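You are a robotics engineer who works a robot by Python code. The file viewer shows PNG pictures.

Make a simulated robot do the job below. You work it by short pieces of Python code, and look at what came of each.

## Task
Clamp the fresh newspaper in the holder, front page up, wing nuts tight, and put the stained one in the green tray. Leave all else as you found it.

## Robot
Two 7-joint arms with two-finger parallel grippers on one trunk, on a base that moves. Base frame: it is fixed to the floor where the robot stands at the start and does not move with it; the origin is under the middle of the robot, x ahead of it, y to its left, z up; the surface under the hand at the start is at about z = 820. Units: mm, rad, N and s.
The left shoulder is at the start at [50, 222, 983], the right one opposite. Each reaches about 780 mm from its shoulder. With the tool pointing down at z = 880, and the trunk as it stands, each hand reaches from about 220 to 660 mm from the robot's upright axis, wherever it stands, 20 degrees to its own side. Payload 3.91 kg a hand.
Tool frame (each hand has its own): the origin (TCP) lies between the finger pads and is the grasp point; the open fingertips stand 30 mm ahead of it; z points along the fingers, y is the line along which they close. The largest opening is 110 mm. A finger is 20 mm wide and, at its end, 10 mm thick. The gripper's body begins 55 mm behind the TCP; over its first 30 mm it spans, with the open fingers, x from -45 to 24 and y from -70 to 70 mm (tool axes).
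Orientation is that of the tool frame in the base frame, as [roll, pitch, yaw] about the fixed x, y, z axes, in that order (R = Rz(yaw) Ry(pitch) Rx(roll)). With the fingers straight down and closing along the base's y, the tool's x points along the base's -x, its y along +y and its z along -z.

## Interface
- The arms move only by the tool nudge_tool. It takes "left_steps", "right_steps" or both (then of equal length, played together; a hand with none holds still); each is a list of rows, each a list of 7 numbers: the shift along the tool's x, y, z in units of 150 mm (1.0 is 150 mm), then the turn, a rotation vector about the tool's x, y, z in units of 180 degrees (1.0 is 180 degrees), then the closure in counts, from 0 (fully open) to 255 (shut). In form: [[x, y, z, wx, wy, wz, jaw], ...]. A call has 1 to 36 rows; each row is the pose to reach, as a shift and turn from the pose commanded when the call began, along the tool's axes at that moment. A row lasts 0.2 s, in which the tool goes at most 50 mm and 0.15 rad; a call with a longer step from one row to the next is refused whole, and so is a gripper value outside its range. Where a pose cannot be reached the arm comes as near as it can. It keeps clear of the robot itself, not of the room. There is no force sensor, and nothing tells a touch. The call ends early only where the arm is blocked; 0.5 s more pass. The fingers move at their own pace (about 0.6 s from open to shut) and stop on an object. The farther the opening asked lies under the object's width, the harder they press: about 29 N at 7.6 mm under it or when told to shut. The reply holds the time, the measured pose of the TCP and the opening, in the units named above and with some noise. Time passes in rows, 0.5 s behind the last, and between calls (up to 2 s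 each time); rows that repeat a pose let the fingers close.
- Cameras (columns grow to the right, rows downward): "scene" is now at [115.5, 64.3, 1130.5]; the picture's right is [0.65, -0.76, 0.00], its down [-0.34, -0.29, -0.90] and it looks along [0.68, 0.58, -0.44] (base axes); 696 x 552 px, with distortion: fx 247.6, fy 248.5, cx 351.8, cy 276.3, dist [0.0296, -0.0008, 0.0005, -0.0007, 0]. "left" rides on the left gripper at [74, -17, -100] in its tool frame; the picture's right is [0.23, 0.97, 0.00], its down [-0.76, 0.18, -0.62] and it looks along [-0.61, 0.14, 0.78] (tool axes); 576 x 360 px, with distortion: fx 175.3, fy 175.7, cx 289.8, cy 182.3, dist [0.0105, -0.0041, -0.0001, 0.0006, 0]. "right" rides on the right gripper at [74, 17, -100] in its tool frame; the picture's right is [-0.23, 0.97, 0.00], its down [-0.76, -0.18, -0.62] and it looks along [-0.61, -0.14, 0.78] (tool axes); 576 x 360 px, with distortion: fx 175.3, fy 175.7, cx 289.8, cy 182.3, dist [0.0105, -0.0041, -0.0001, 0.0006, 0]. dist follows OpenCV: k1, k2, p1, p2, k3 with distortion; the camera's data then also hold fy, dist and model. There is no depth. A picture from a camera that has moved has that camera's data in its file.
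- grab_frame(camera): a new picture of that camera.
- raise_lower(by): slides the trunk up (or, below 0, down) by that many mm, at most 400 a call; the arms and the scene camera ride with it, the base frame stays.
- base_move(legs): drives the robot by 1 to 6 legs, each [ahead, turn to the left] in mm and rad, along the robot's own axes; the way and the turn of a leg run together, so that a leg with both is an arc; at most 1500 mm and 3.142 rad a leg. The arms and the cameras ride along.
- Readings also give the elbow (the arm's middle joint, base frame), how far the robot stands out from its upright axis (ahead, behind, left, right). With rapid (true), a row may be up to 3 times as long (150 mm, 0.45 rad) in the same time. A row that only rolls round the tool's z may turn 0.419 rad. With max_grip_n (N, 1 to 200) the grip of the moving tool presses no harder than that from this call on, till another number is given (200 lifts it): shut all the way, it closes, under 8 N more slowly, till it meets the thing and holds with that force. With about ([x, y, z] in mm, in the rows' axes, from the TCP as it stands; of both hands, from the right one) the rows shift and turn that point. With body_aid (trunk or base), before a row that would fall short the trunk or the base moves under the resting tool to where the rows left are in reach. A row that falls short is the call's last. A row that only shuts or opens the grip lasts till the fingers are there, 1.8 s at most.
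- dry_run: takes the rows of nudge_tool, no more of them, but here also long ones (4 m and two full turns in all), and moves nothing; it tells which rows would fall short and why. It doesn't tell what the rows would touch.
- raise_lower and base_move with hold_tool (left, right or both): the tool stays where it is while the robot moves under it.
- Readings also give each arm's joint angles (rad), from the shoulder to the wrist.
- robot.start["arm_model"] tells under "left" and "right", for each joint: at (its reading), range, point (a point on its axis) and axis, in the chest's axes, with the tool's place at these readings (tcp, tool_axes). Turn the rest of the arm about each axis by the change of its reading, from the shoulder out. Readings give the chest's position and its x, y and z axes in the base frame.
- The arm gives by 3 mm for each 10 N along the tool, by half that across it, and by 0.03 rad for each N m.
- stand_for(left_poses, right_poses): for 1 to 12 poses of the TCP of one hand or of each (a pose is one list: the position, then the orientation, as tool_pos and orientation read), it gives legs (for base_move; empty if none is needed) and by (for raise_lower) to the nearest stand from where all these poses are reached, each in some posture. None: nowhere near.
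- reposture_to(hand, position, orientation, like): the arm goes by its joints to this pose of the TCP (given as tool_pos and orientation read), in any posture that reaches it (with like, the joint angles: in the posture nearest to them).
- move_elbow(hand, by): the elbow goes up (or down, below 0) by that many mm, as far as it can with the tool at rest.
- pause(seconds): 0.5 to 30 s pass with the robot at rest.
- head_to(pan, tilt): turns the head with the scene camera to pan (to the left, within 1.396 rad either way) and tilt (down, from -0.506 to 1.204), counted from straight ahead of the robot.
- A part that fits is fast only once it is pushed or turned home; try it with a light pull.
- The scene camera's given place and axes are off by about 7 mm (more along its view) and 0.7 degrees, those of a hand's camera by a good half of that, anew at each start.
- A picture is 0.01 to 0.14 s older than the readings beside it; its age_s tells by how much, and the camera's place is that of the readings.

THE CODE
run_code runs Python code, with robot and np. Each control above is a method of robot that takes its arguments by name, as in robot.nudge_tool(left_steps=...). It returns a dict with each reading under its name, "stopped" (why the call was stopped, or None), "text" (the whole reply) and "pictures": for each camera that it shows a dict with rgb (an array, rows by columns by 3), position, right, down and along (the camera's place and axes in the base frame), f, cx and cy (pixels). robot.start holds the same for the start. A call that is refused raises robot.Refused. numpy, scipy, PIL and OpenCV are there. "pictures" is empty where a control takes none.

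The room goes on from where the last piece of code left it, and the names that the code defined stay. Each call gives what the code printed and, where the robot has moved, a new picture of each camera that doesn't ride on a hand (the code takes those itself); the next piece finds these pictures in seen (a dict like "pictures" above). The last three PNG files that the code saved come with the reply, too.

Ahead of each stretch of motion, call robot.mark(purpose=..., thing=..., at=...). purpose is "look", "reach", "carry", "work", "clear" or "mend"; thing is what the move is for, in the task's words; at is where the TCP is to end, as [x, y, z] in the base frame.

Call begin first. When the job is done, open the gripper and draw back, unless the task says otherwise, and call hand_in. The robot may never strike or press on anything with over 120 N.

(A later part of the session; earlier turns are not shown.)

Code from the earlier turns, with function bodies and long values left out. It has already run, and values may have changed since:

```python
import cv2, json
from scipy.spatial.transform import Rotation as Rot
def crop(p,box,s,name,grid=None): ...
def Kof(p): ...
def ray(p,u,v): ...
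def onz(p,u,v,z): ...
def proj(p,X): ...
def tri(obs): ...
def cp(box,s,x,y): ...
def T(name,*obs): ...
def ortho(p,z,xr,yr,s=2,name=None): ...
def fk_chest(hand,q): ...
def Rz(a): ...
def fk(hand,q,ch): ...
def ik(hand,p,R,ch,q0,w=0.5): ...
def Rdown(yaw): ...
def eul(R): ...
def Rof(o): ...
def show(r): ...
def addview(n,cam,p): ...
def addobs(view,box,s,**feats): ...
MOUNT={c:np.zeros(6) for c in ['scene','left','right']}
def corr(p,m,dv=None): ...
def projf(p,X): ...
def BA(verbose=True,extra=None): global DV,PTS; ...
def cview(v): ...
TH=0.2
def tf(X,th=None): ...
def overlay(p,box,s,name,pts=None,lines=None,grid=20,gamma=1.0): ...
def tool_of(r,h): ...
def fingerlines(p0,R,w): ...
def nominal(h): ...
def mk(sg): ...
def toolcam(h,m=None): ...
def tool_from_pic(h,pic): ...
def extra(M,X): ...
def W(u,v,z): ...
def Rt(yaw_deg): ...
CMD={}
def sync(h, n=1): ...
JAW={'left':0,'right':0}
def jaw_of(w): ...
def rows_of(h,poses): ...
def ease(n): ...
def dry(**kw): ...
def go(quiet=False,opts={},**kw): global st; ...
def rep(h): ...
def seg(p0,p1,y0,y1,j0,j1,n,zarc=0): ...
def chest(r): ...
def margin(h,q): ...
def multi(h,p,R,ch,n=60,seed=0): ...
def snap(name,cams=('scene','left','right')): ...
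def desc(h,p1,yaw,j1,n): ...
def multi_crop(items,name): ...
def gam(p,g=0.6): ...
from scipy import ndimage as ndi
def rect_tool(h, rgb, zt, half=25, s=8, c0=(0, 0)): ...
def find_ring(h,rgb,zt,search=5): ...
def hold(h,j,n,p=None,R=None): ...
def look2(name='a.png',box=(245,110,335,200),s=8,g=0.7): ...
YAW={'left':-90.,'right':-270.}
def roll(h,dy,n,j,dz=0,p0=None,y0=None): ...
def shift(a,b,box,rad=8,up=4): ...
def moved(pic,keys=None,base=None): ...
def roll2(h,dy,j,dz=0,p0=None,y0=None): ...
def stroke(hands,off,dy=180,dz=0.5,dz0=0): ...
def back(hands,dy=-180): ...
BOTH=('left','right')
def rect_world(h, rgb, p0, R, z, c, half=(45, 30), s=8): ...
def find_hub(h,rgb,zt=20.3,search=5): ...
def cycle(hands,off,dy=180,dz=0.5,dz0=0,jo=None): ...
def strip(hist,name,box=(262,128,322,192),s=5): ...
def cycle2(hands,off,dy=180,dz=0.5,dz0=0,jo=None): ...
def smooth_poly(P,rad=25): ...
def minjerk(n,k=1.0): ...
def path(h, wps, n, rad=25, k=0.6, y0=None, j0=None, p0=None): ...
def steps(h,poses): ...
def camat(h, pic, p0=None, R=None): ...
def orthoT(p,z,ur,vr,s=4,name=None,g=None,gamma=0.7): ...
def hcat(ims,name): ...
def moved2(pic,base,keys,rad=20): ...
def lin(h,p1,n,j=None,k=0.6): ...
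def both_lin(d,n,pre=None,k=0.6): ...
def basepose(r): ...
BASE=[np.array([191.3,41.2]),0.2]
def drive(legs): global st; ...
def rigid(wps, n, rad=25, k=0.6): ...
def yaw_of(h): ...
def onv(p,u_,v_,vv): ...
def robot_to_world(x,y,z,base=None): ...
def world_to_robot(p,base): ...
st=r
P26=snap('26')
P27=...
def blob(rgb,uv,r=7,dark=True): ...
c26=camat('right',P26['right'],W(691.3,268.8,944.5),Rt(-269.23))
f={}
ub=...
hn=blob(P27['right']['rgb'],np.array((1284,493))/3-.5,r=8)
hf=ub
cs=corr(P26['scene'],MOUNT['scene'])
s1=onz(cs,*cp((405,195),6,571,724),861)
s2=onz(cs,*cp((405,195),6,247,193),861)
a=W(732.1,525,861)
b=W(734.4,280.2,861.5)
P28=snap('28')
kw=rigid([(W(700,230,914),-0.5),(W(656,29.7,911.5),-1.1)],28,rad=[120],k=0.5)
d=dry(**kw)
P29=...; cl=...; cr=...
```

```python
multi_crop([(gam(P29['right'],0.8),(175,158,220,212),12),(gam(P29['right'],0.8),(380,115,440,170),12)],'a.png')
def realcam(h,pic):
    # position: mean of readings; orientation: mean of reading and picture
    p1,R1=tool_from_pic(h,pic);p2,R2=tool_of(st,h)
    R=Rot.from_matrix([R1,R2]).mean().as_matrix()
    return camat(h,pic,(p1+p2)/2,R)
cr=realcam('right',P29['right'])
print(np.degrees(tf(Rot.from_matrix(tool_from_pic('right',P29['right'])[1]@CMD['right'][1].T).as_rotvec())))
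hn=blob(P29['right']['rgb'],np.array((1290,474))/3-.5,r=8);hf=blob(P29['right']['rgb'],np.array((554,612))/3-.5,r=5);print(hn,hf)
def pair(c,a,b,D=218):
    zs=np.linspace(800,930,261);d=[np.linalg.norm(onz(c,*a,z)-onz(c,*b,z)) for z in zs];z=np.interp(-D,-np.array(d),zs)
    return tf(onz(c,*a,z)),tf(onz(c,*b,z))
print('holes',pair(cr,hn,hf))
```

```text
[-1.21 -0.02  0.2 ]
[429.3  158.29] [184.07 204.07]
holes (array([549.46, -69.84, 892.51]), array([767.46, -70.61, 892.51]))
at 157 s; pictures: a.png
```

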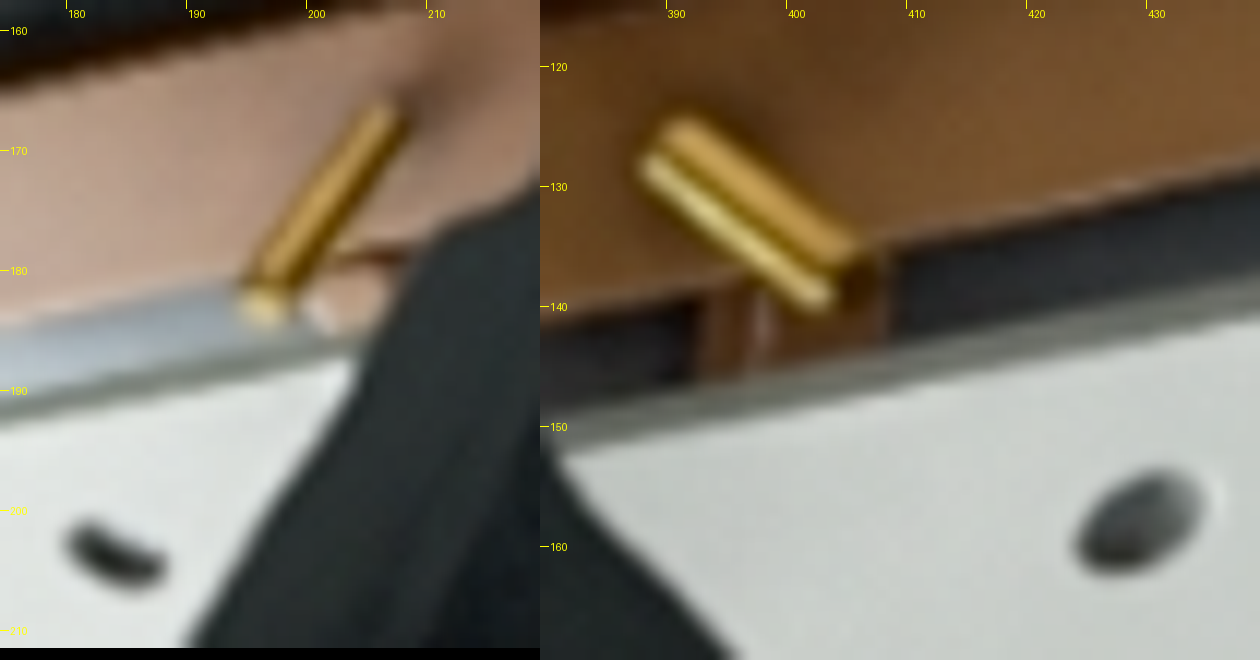

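```python
H=pair(cr,hn,(184.3,203.4));Tp=pair(cr,(404.1,138.1),(196.4,182.9));Bs=pair(cr,(390.8,127.0),(206.6,167.9))
print('holes',H);print('tips',Tp);print('bases',Bs)
print('tips@860',tf(onz(cr,404.1,138.1,860)),tf(onz(cr,196.4,182.9,860)))
cs=corr(P29['scene'],MOUNT['scene'])
a=blob(P29['scene']['rgb'],(509,299),r=6);b=blob(P29['scene']['rgb'],(451,211),r=4)
print('scene holes',tf(onz(cs,*a,892.5)),tf(onz(cs,*b,892.5)))
```

```text
holes (array([549.16, -69.52, 892.09]), array([767.15, -71.04, 892.09]))
tips (array([552.1 , -72.84, 858.67]), array([770.1 , -71.17, 858.67]))
bases (array([551.27, -72.61, 829.39]), array([769.27, -72.26, 829.39]))
tips@860 [552.84 -73.6  860.  ] [768.98 -71.95 860.  ]
scene holes [548.07 -70.3  892.5 ] [767.17 -71.59 892.5 ]
at 157 s; pictures: none, as the robot has not moved
```

```python
def rigid_about(c,d,dyaw,n,split=0.6,k=0.6):
    kw={h:[] for h in BOTH}
    for t in minjerk(n,k):
        tx=min(1,t/split);dR=Rz(np.radians(dyaw*tx))
        for h in BOTH:
            kw[h].append((c+dR@(CMD[h][0]-c)+W(d[0]*tx,d[1]*tx,d[2]*t),dR@CMD[h][1],JAW[h]))
    return kw
go(**rigid_about(W(658,-70.5,0),(2.0,-1.45,-23),0.6,7))
P30=snap('30')
cr=realcam('right',P30['right']);cs=corr(P30['scene'],MOUNT['scene'])
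multi_crop([(gam(P30['right'],0.8),(175,158,220,212),12),(gam(P30['right'],0.8),(380,115,440,170),12)],'a.png')
multi_crop([(gam(P30['scene'],0.8),(470,285,540,355),10),(gam(P30['scene'],0.8),(425,195,475,245),12)],'b.png')
```

```text
t 158.7 stopped None
  left uvz [658.2  155.43 887.  ] err [ 1.33  4.81 -1.25] roterr [1.26 0.15 0.19] w 100.3 q [1.866, -0.037, -1.639, 1.281, 1.868, -1.6, -0.531]
  right uvz [657.62 -99.12 889.1 ] err [ 0.58 -4.94  0.35] roterr [-0.97 -0.09  0.05] w 86.6 q [2.416, 1.234, -2.204, 2.047, -1.276, 1.628, 2.574]
at 159 s; pictures: scene, a.png, b.png
```

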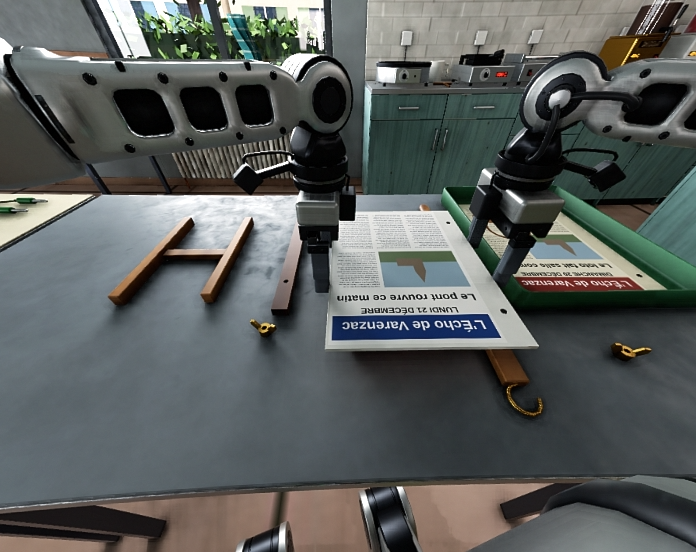

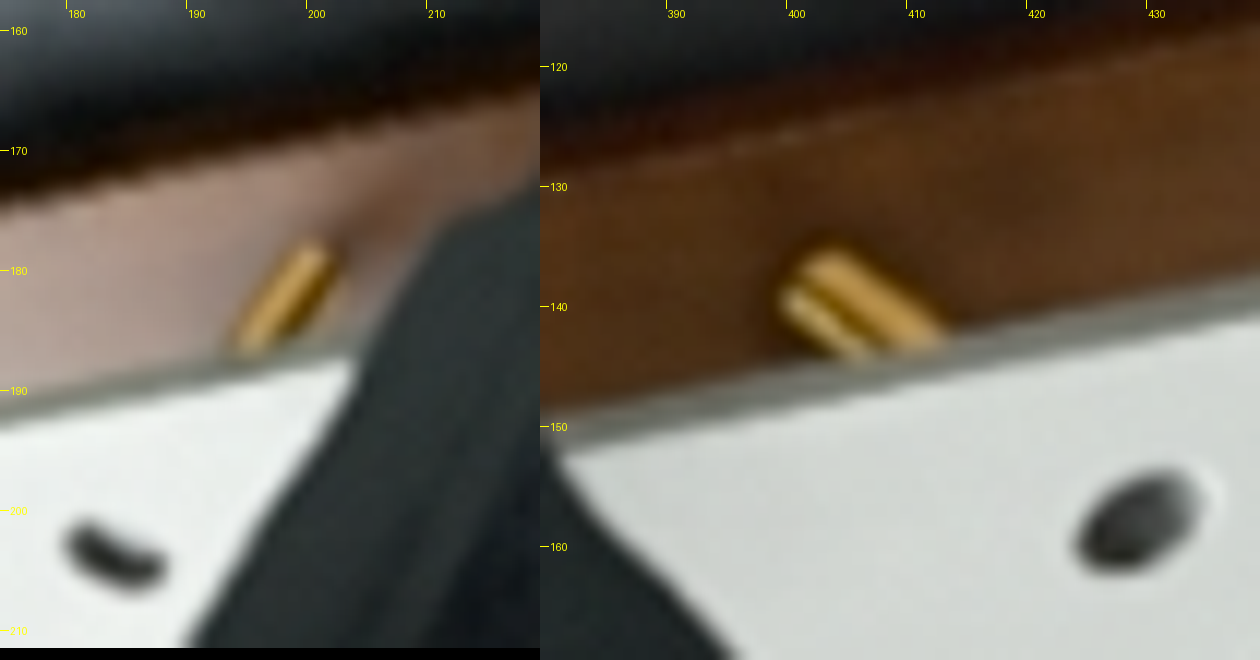

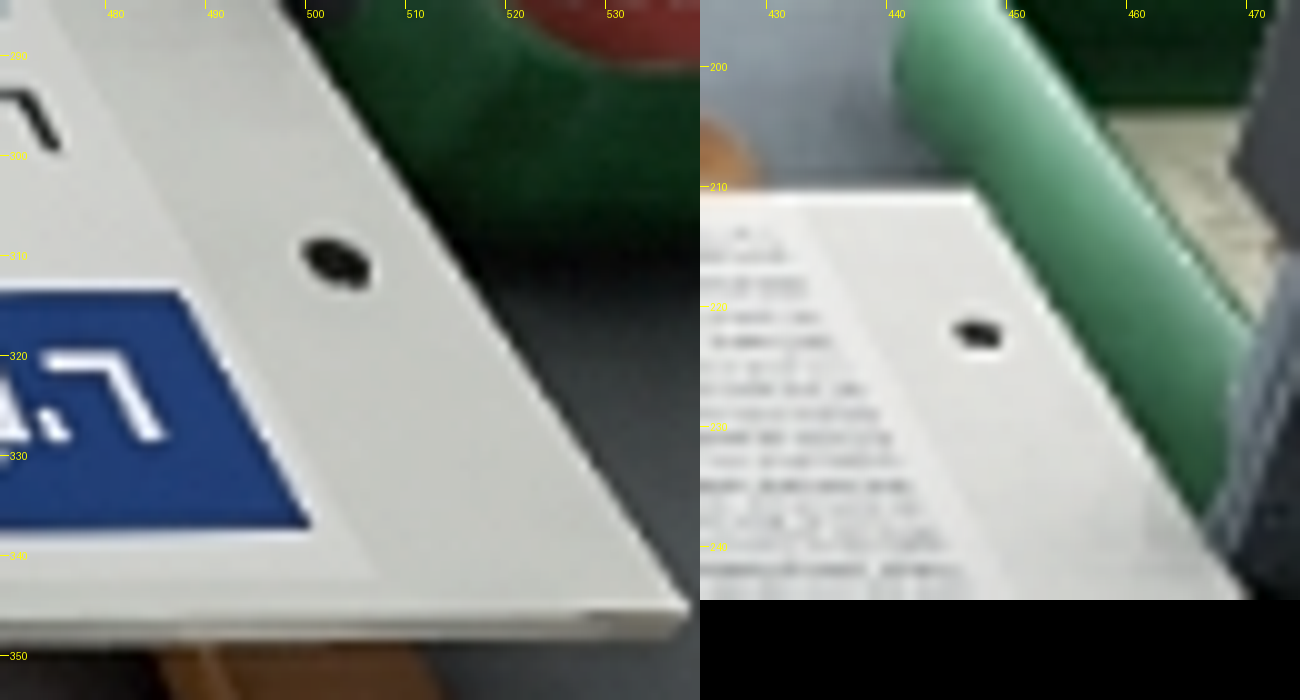

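```python
hn=blob(P30['right']['rgb'],(429.3,158.3),r=8)
H=pair(cr,hn,(184.2,203.5));Bs=pair(cr,(402.7,138.2),(200.9,179.0))
print('holes',H);print('bases',Bs);e=[(b-a)[:2] for a,b in zip(H,Bs)];print(e)
print('scene static check',shift(P26['scene']['rgb'],P30['scene']['rgb'],(500,375,548,420)))
if max(np.linalg.norm(x) for x in e)<1.5:
    m=(e[0]+e[1])/2*0.5
    go(**rigid_about(W(658,-72,0),(m[0],m[1]+0.2,-11),0,7,split=0.25))
    P31=snap('31')
    multi_crop([(gam(P31['right'],0.8),(175,170,220,220),12),(gam(P31['right'],0.8),(390,125,445,175),12)],'a.png')
    multi_crop([(gam(P31['scene'],0.8),(470,285,540,355),10),(gam(P31['scene'],0.8),(425,195,475,245),12)],'b.png')
```

```text
holes (array([550.1 , -74.01, 869.58]), array([768.1 , -73.84, 869.58]))
bases (array([550.42, -73.47, 829.34]), array([768.42, -73.78, 829.34]))
[array([0.32, 0.54]), array([0.32, 0.06])]
scene static check (array([-0.9 ,  0.93]), 0.84)
t 160.4 stopped None
  left uvz [658.93 156.   876.5 ] err [ 1.9   5.02 -0.75] roterr [1.09 0.04 0.13] w 100.3 q [1.845, -0.031, -1.649, 1.295, 1.85, -1.581, -0.527]
  right uvz [658.19 -98.32 878.5 ] err [ 1.   -4.49  0.75] roterr [-0.97 -0.03 -0.01] w 86.6 q [2.393, 1.241, -2.213, 2.061, -1.299, 1.604, 2.581]
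at 160 s; pictures: scene, a.png, b.png
```

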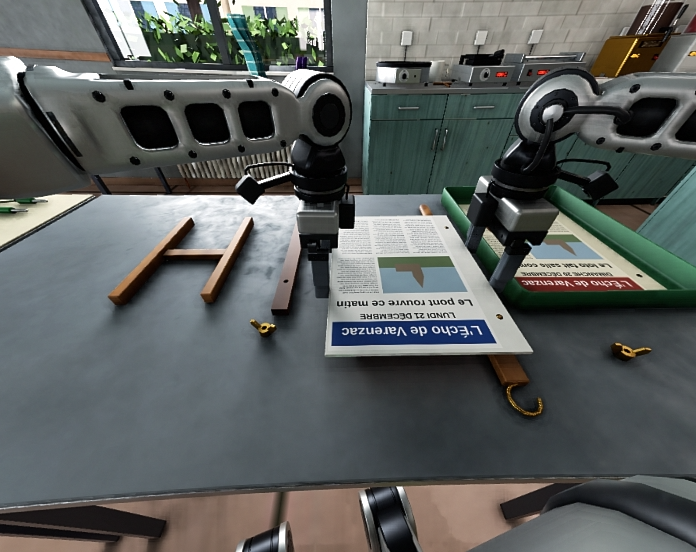

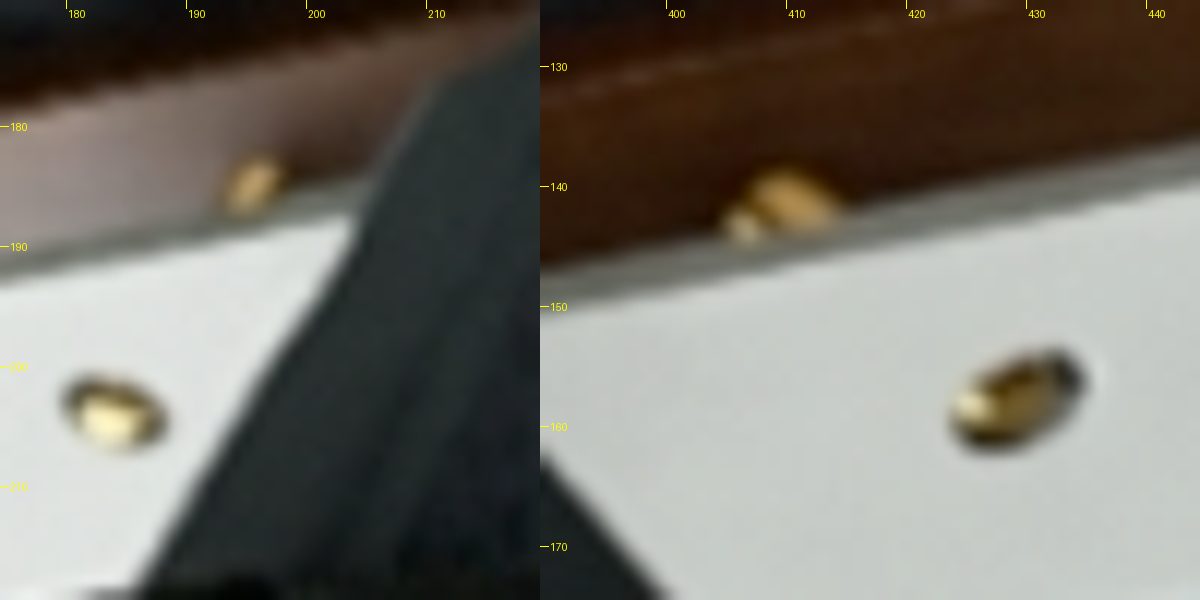

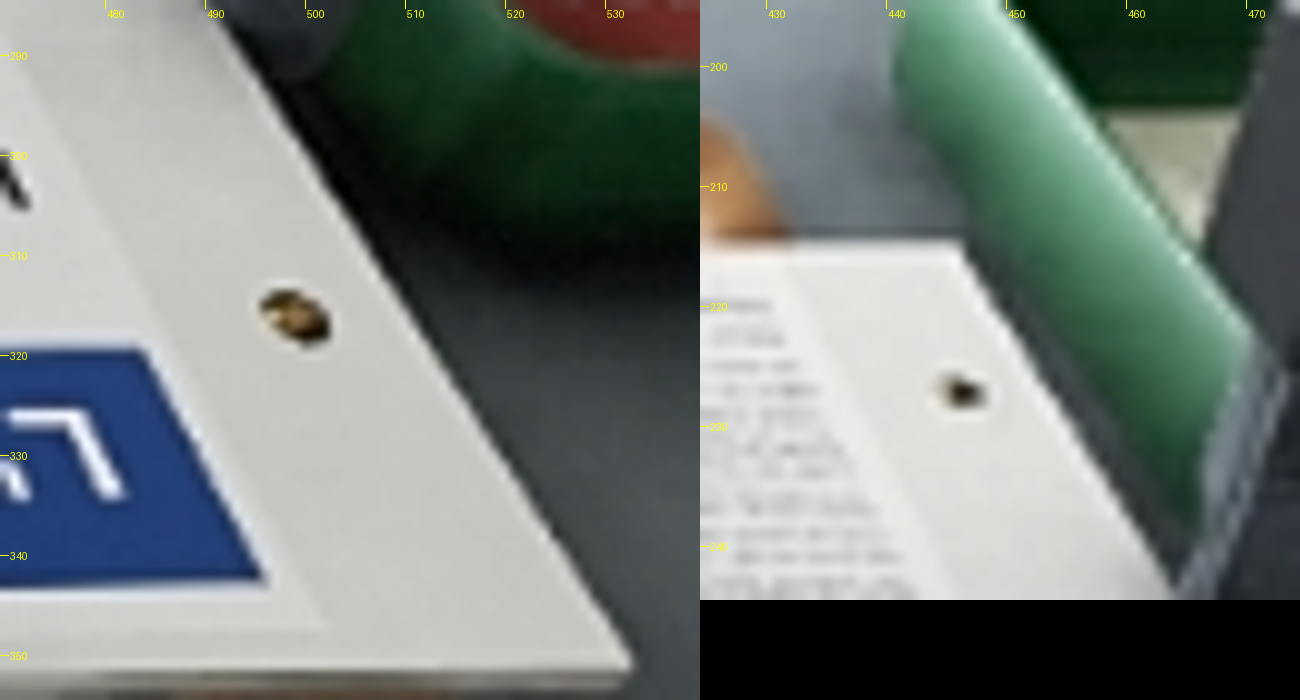

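```python
kw=both_lin((0,0.3,-23),8)
for h,dv in (('left',9),('right',-9)):
    p,R,j=kw[h][-1];kw[h]+=[(p,R,j)]+[(p+W(0,dv*t,0),R,j) for t in minjerk(4)]
go(**kw)
P32=snap('32')
cl=realcam('left',P32['left']);cr=realcam('right',P32['right'])
hcat([orthoT(cl,835.5,(480,840),(110,190),4,gamma=1),orthoT(cr,835.5,(480,840),(-125,-45),4,gamma=1)],'c.png')
crop(gam(P32['scene'],0.9),(300,190,560,425),5,'a.png',20)
```

```text
t 163.3 stopped None
  left uvz [656.07 159.03 854.5 ] err [-0.96 -1.25  0.25] roterr [-0.23  0.09  0.01] w 100.2 q [1.822, -0.005, -1.686, 1.342, 1.845, -1.515, -0.52]
  right uvz [ 659.37 -102.54  856.2 ] err [ 2.18 -0.01  1.45] roterr [-0.11  0.03  0.1 ] w 86.5 q [2.272, 1.295, -2.14, 2.079, -1.363, 1.587, 2.573]
at 163 s; pictures: scene, c.png, a.png
```

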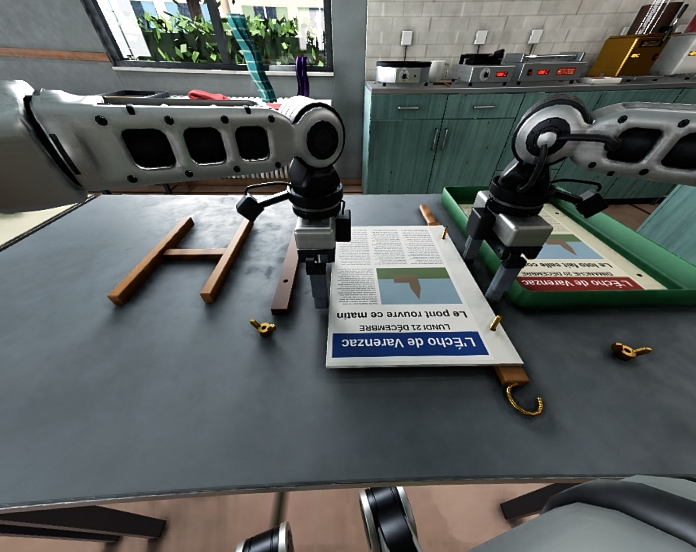

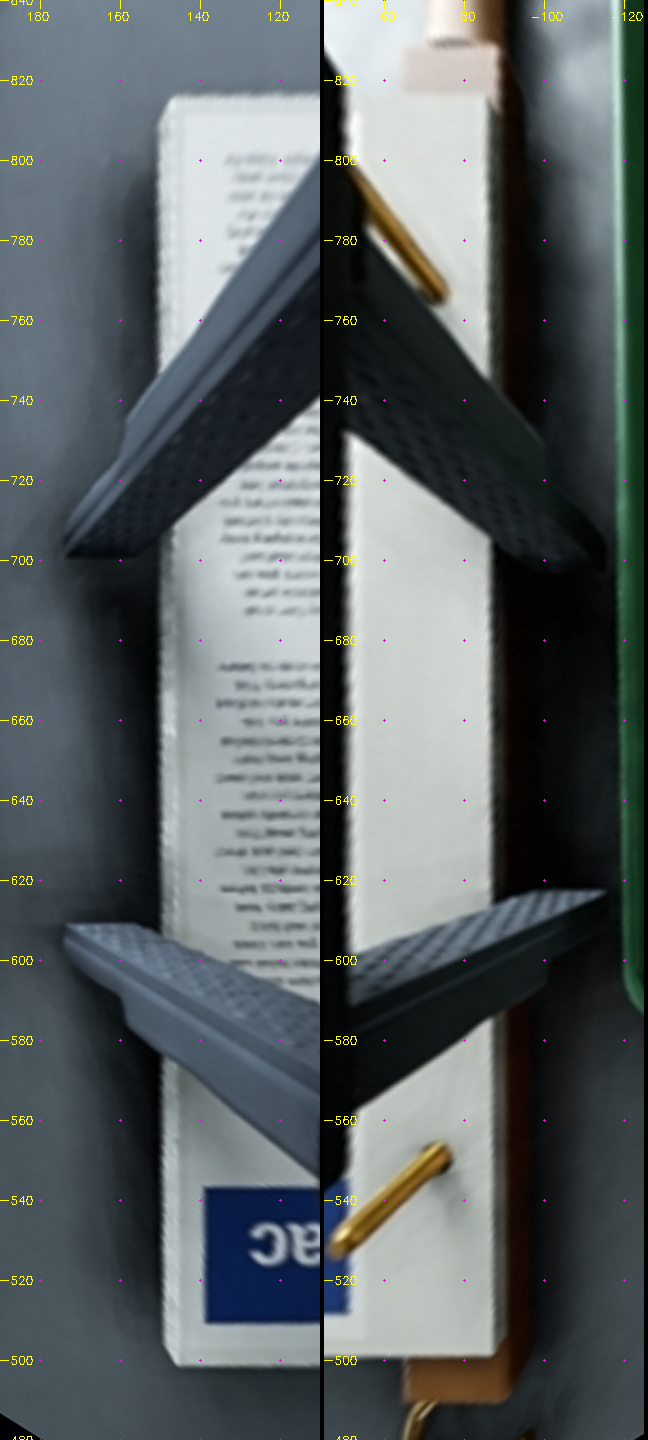

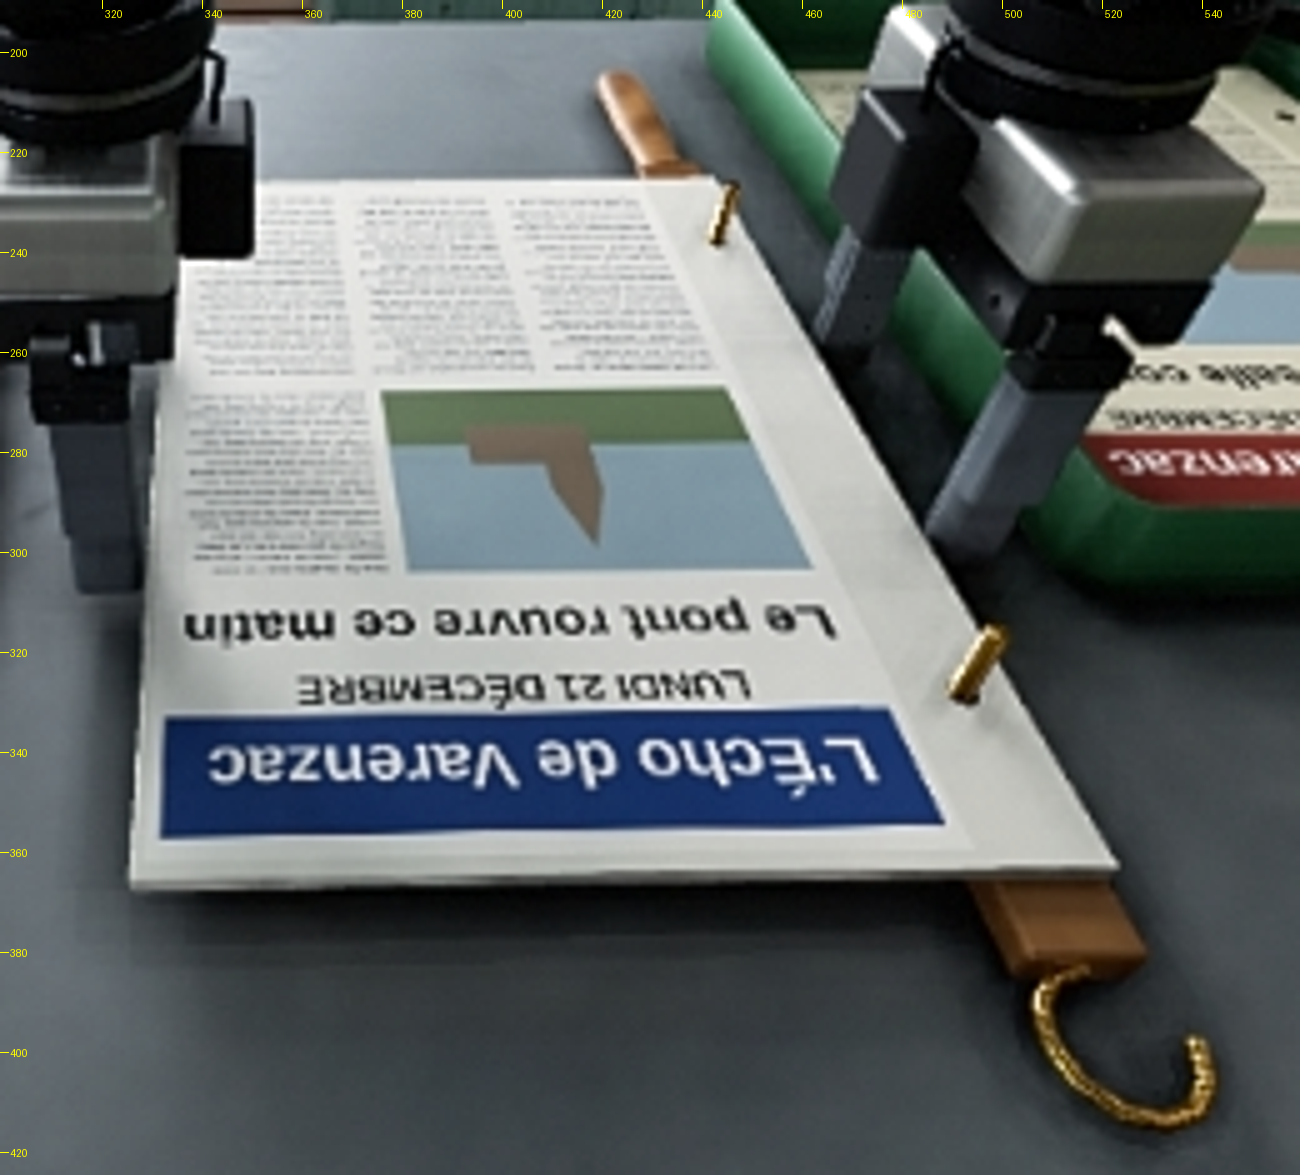

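```python
for h in BOTH: YAW[h]=yaw_of(h)
B3=(BASE[0].copy(),TH+np.radians(-12))
tr=robot_to_world(*world_to_robot(W(540,-215,985),B3));print(tf(tr))
a=CMD['left'][0];b=CMD['right'][0]
pl=path('left',[(a+W(0,3,50),YAW['left']+10,JAW['left']),(W(725,222,925),0.3,jaw_of(38))],16,rad=[20],k=0.2)
pr=path('right',[(b+W(0,-3,60),YAW['right'],JAW['right']),(tr,-275+27.7,jaw_of(40))],16,rad=[25],k=0.3)
# keep the left hand's yaw until its fingers are above the paper
pl=[(p,Rt(YAW['left']+(0.3-YAW['left'])*t),j) for (p,_,j),t in zip(pl,np.r_[0,0,0,ease(13)])]
print(steps('left',pl),steps('right',pr));print(np.array([np.r_[tf(x[0]),x[2]] for x in pl]).round(0).tolist()[:8])
d=dry(left=pl,right=pr)
if 'every row' in d['text']:
    robot.mark(purpose="reach",thing="top bar of the holder",at=list(W(758,222,853)))
    go(left=pl,right=pr);YAW.update(left=0.3,right=-275+27.7)
    keepL=[CMD['left'][0].copy(),CMD['left'][1].copy()]
    r=robot.base_move(legs=[[0,float(B3[1]-BASE[1])]],hold_tool='left');st=r
    print('t',r['time'],'stopped',r['stopped'],r['robot x, y, heading'],r['chest position'])
    xy,hd=basepose(r);dR=Rz(hd-BASE[1]);p=CMD['right'][0].copy();p[:2]=xy+(dR@np.r_[p[:2]-BASE[0],0])[:2]
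    CMD['right']=[p,dR@CMD['right'][1]];BASE[:]=[xy,hd];YAW['right']=yaw_of('right')
    print('base uv',tf(np.r_[xy,0])[:2],np.degrees(hd-TH))
    for h in BOTH: rep(h)
    P33=snap('33')
    for h in BOTH: print(h,tf(tool_from_pic(h,P33[h])[0]-CMD[h][0]),tf(fk(h,st[h+'_joint angles'],chest(st))[0]-CMD[h][0]),np.degrees(tf(Rot.from_matrix(tool_from_pic(h,P33[h])[1]@CMD[h][1].T).as_rotvec())))
    crop(gam(P33['left'],0.9),(0,0,576,260),3,'a.png',50);crop(gam(P33['right'],0.9),(0,0,576,260),3,'b.png',50)
```

```text
[657.26 -30.63 985.  ]
(np.float64(11.0), 0.143) (np.float64(13.8), 0.057)
[[657.0, 160.0, 856.0, 23.0], [657.0, 161.0, 862.0, 23.0], [657.0, 161.0, 871.0, 23.0], [657.0, 162.0, 880.0, 23.0], [658.0, 163.0, 889.0, 23.0], [661.0, 167.0, 898.0, 23.0], [668.0, 172.0, 904.0, 33.0], [675.0, 179.0, 909.0, 52.0]]
every row is in reach
t 167.2 stopped None
  left uvz [724.72 222.86 925.6 ] err [-0.28  0.86  0.6 ] roterr [-0.26  0.23  0.02] w 38.3 q [1.95, -0.044, -1.765, 0.92, 2.002, -1.641, 0.674]
  right uvz [658.23 -29.66 984.6 ] err [ 0.97  0.97 -0.4 ] roterr [-0.31 -0.29  0.04] w 40.3 q [2.389, 0.97, -1.93, 1.859, -1.056, 1.77, 2.306]
t 171.9 stopped None [198.3, 159.4, -0.006] [196.5, 157.0, 981.9]
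base uv [224.89 115.83] -11.65969031206609
  left uvz [723.45 223.63 925.5 ] err [-1.55  1.63  0.5 ] roterr [-0.15 -0.06  0.02] w 38.3 q [2.119, 0.724, -1.913, 1.602, 1.972, -1.593, 1.021]
  right uvz [ 541.25 -214.1   985.7 ] err [-0.28 -2.18  0.7 ] roterr [-0.24 -0.13 -0.18] w 40.3 q [2.405, 0.974, -1.953, 1.868, -1.052, 1.758, 2.306]
left [-1.86  2.07  0.14] [-2.44  2.84 -0.56] [-0.22 -0.08  0.08]
right [-0.53 -1.41  0.73] [-1.55 -2.49 -0.58] [-0.44  0.04 -0.26]
at 172 s; pictures: scene, a.png, b.png
```

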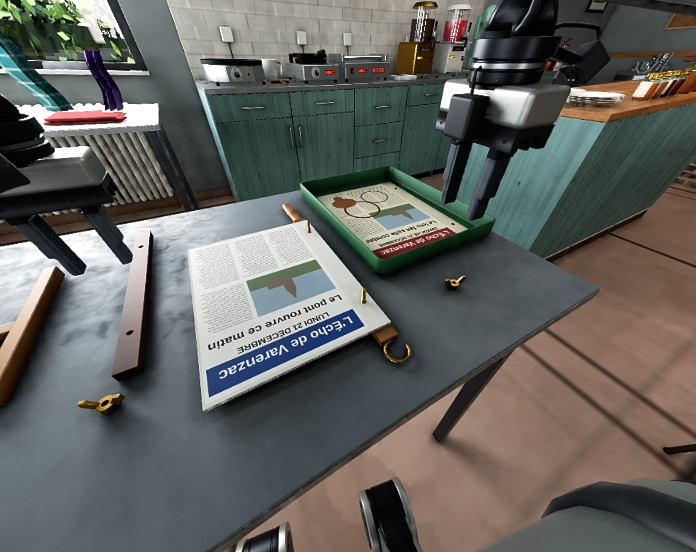

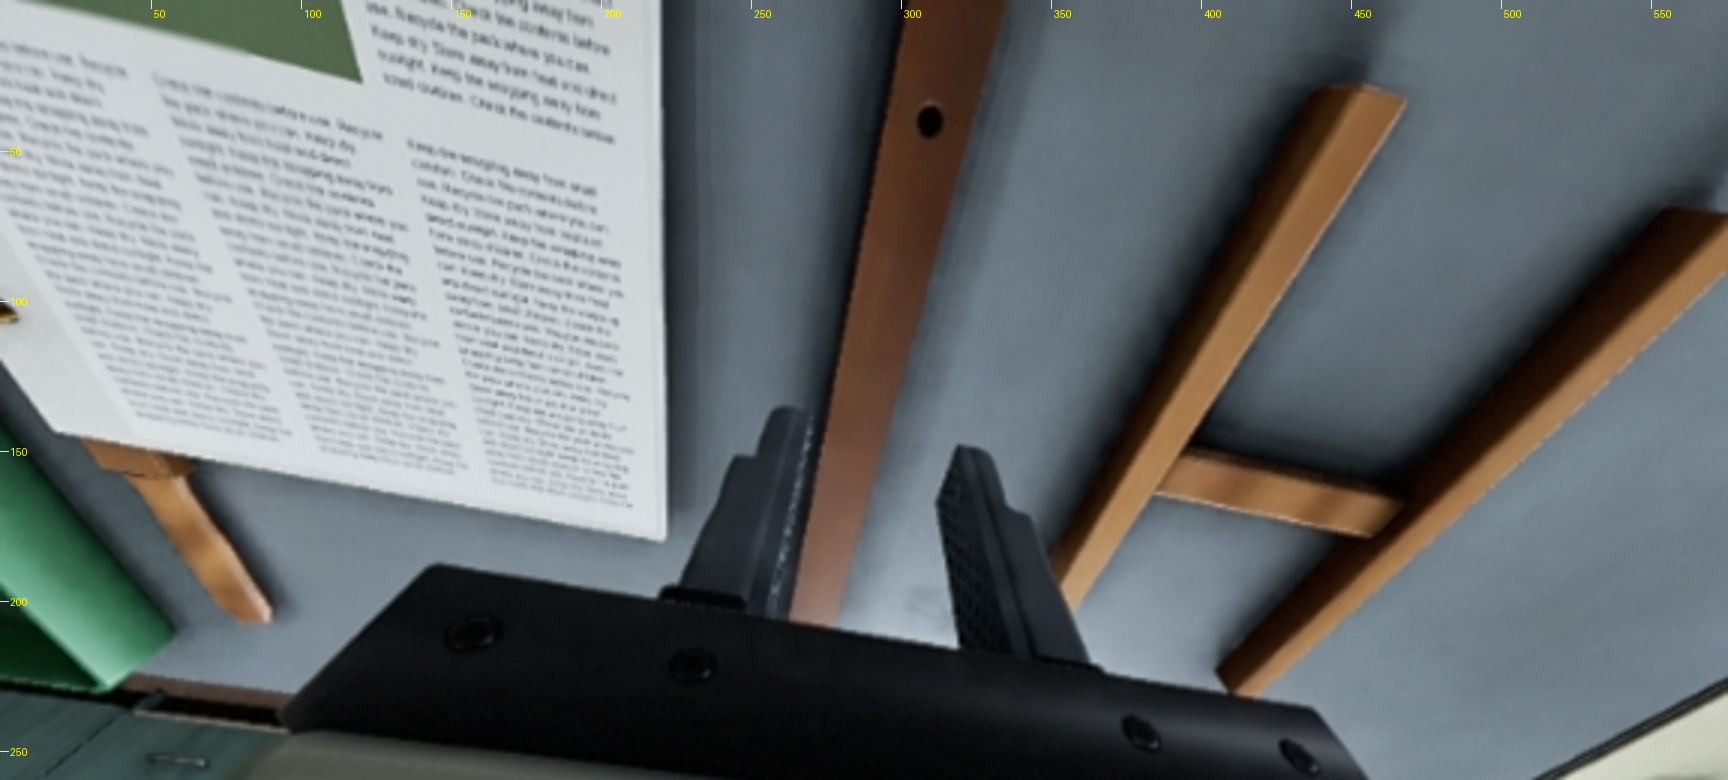

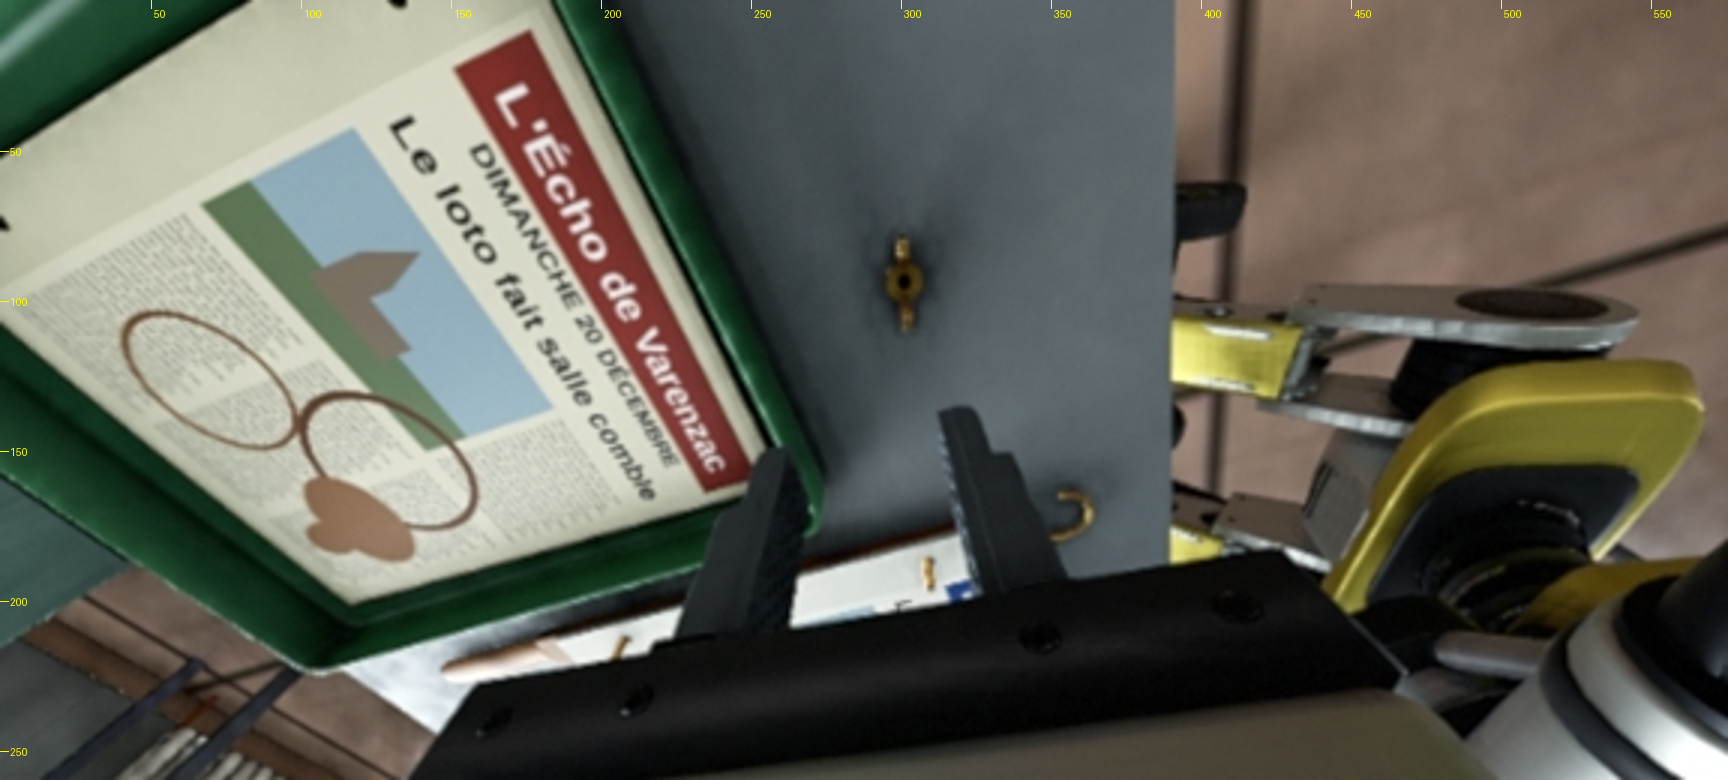

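```python
CMD['left'][0]=CMD['left'][0]+W(-1.9,2.1,0);CMD['right'][0]=CMD['right'][0]+W(-0.8,-2,0)
def edges(im,vr,s,rows,v_guess,win=4):
    # strongest horizontal gradient near v_guess, per row band
    g=im.astype(float);out=[]
    for r0,r1 in rows:
        pr=g[r0:r1].mean(0);d=np.linalg.norm(ndi.gaussian_filter1d(pr,s*0.4,axis=0,order=1),axis=1)
        c=int((vr[1]-v_guess)*s);a=max(c-int(win*s),1);k=a+d[a:c+int(win*s)].argmax()
        k=k+0.5*(d[k-1]-d[k+1])/(d[k-1]-2*d[k]+d[k+1]);out.append(vr[1]-k/s)
    return np.array(out)
def rawortho(p,z,ur,vr,s):
    us=ur[1]-np.arange(int((ur[1]-ur[0])*s))/s;vs=vr[1]-np.arange(int((vr[1]-vr[0])*s))/s
    U,V=np.meshgrid(us,vs,indexing='ij');uv=projf(p,np.c_[U.ravel(),V.ravel(),np.full(U.size,z)]@Rz(TH).T)
    return cv2.remap(p['rgb'],uv[:,0].reshape(U.shape).astype('f4'),uv[:,1].reshape(U.shape).astype('f4'),cv2.INTER_CUBIC)
def edgeline(p,z,u0,u1,vg,win=3,step=10):
    s=8;vr=(vg-12,vg+12);im=rawortho(p,z,(u0,u1),vr,s);us=np.arange(u1-step/2,u0,-step)
    v=edges(im,vr,s,[(int((u1-u-step/2)*s),int((u1-u+step/2)*s)) for u in us],vg,win)
    c=np.polyfit(us-us.mean(),v,1);return dict(u=us.mean(),v=round(c[1],2),ang=round(np.degrees(c[0]),2),rms=round(np.std(v-np.polyval(c,us-us.mean())),2))
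cl=realcam('left',P33['left'])
hb=blob(P33['left']['rgb'],(930/3-.5,121/3-.5),r=9)
print('hole',tf(onz(cl,*hb,832.3)),'cam tool',tf(cl['position']-toolcam('left')['position']@CMD['left'][1].T))
print(edgeline(cl,832.3,645,745,210.5),edgeline(cl,832.3,645,795,234))
cs=corr(P33['scene'],MOUNT['scene'])
a=blob(P33['scene']['rgb'],(129,333),r=6);b=blob(P33['scene']['rgb'],(141,247),r=4)
print('scene bar holes',tf(onz(cs,*a,832.3)),tf(onz(cs,*b,832.3)))
hcat([orthoT(cl,832.3,(630,820),(195,255),6)],'a.png')
multi_crop([(gam(P33['scene'],0.8),(345,280,385,320),14),(gam(P33['scene'],0.8),(290,210,330,250),14)],'b.png')
```

```text
hole [651.04 221.03 832.3 ] cam tool [723.19 224.1  925.29]
{'u': np.float64(695.0), 'v': np.float64(208.89), 'ang': np.float64(0.26), 'rms': np.float64(0.07)} {'u': np.float64(720.0), 'v': np.float64(232.88), 'ang': np.float64(0.28), 'rms': np.float64(0.13)}
scene bar holes [649.23 220.64 832.3 ] [867.74 221.02 832.3 ]
at 172 s; pictures: a.png, b.png
```

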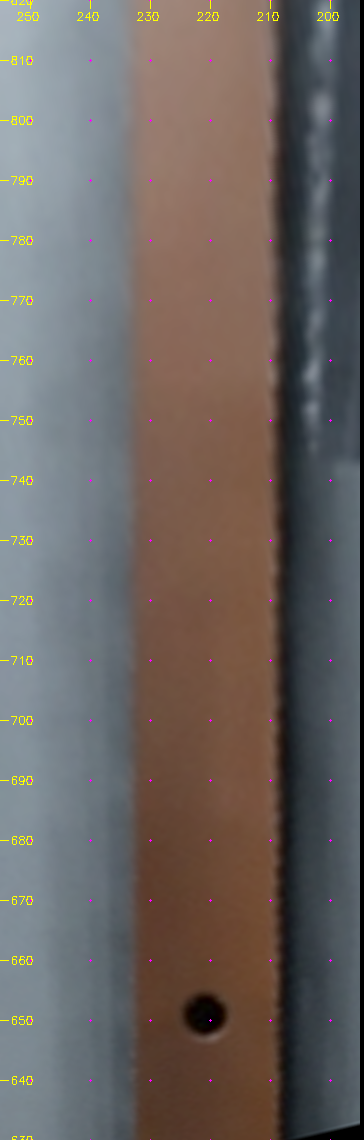

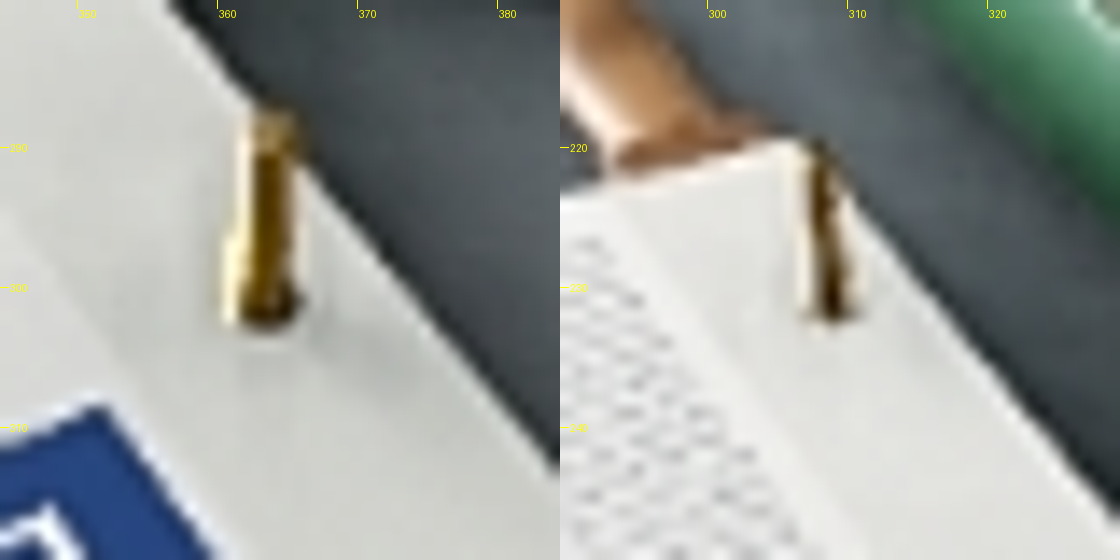

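```python
G=W(729,221.2,853.2)
pl=path('left',[(G+np.array([0,0,30]),0.27,jaw_of(38)),(G,0.27,jaw_of(36))],8,rad=[15])+[(G,Rt(0.27),jaw_of(36)),(G,Rt(0.27),255)]
go(left=pl);YAW['left']=0.27
robot.mark(purpose="carry",thing="top bar of the holder",at=list(W(628,-73,869)))
pl=path('left',[(G+np.array([0,0,75]),0.27,255),(W(650,-35,965),0.2,255)],16,rad=[35])
d=dry(left=pl)
if 'every row' in d['text']:
    go(left=pl);YAW['left']=0.2
    P34=snap('34')
    cl=realcam('left',P34['left'])
    crop(gam(P34['left'],0.9),(140,0,440,220),5,'a.png',20)
    hcat([orthoT(cl,859.5,(530,800),(-100,-40),5,gamma=1),orthoT(cl,835.5,(530,830),(-100,-40),5,gamma=1)],'b.png')
```

```text
t 174.3 stopped None
  left uvz [730.47 222.   853.9 ] err [1.47 0.8  0.7 ] roterr [-0.03 -0.    0.05] w 23.2 q [1.981, 0.731, -1.946, 1.644, 1.868, -1.461, 1.047]
every row is in reach
t 177.9 stopped None
  left uvz [649.94 -35.33 965.8 ] err [-0.06 -0.33  0.8 ] roterr [-0.26 -0.17  0.12] w 23.2 q [2.105, -0.035, -1.765, 1.133, 2.136, -1.616, 1.337]
at 178 s; pictures: scene, a.png, b.png
```

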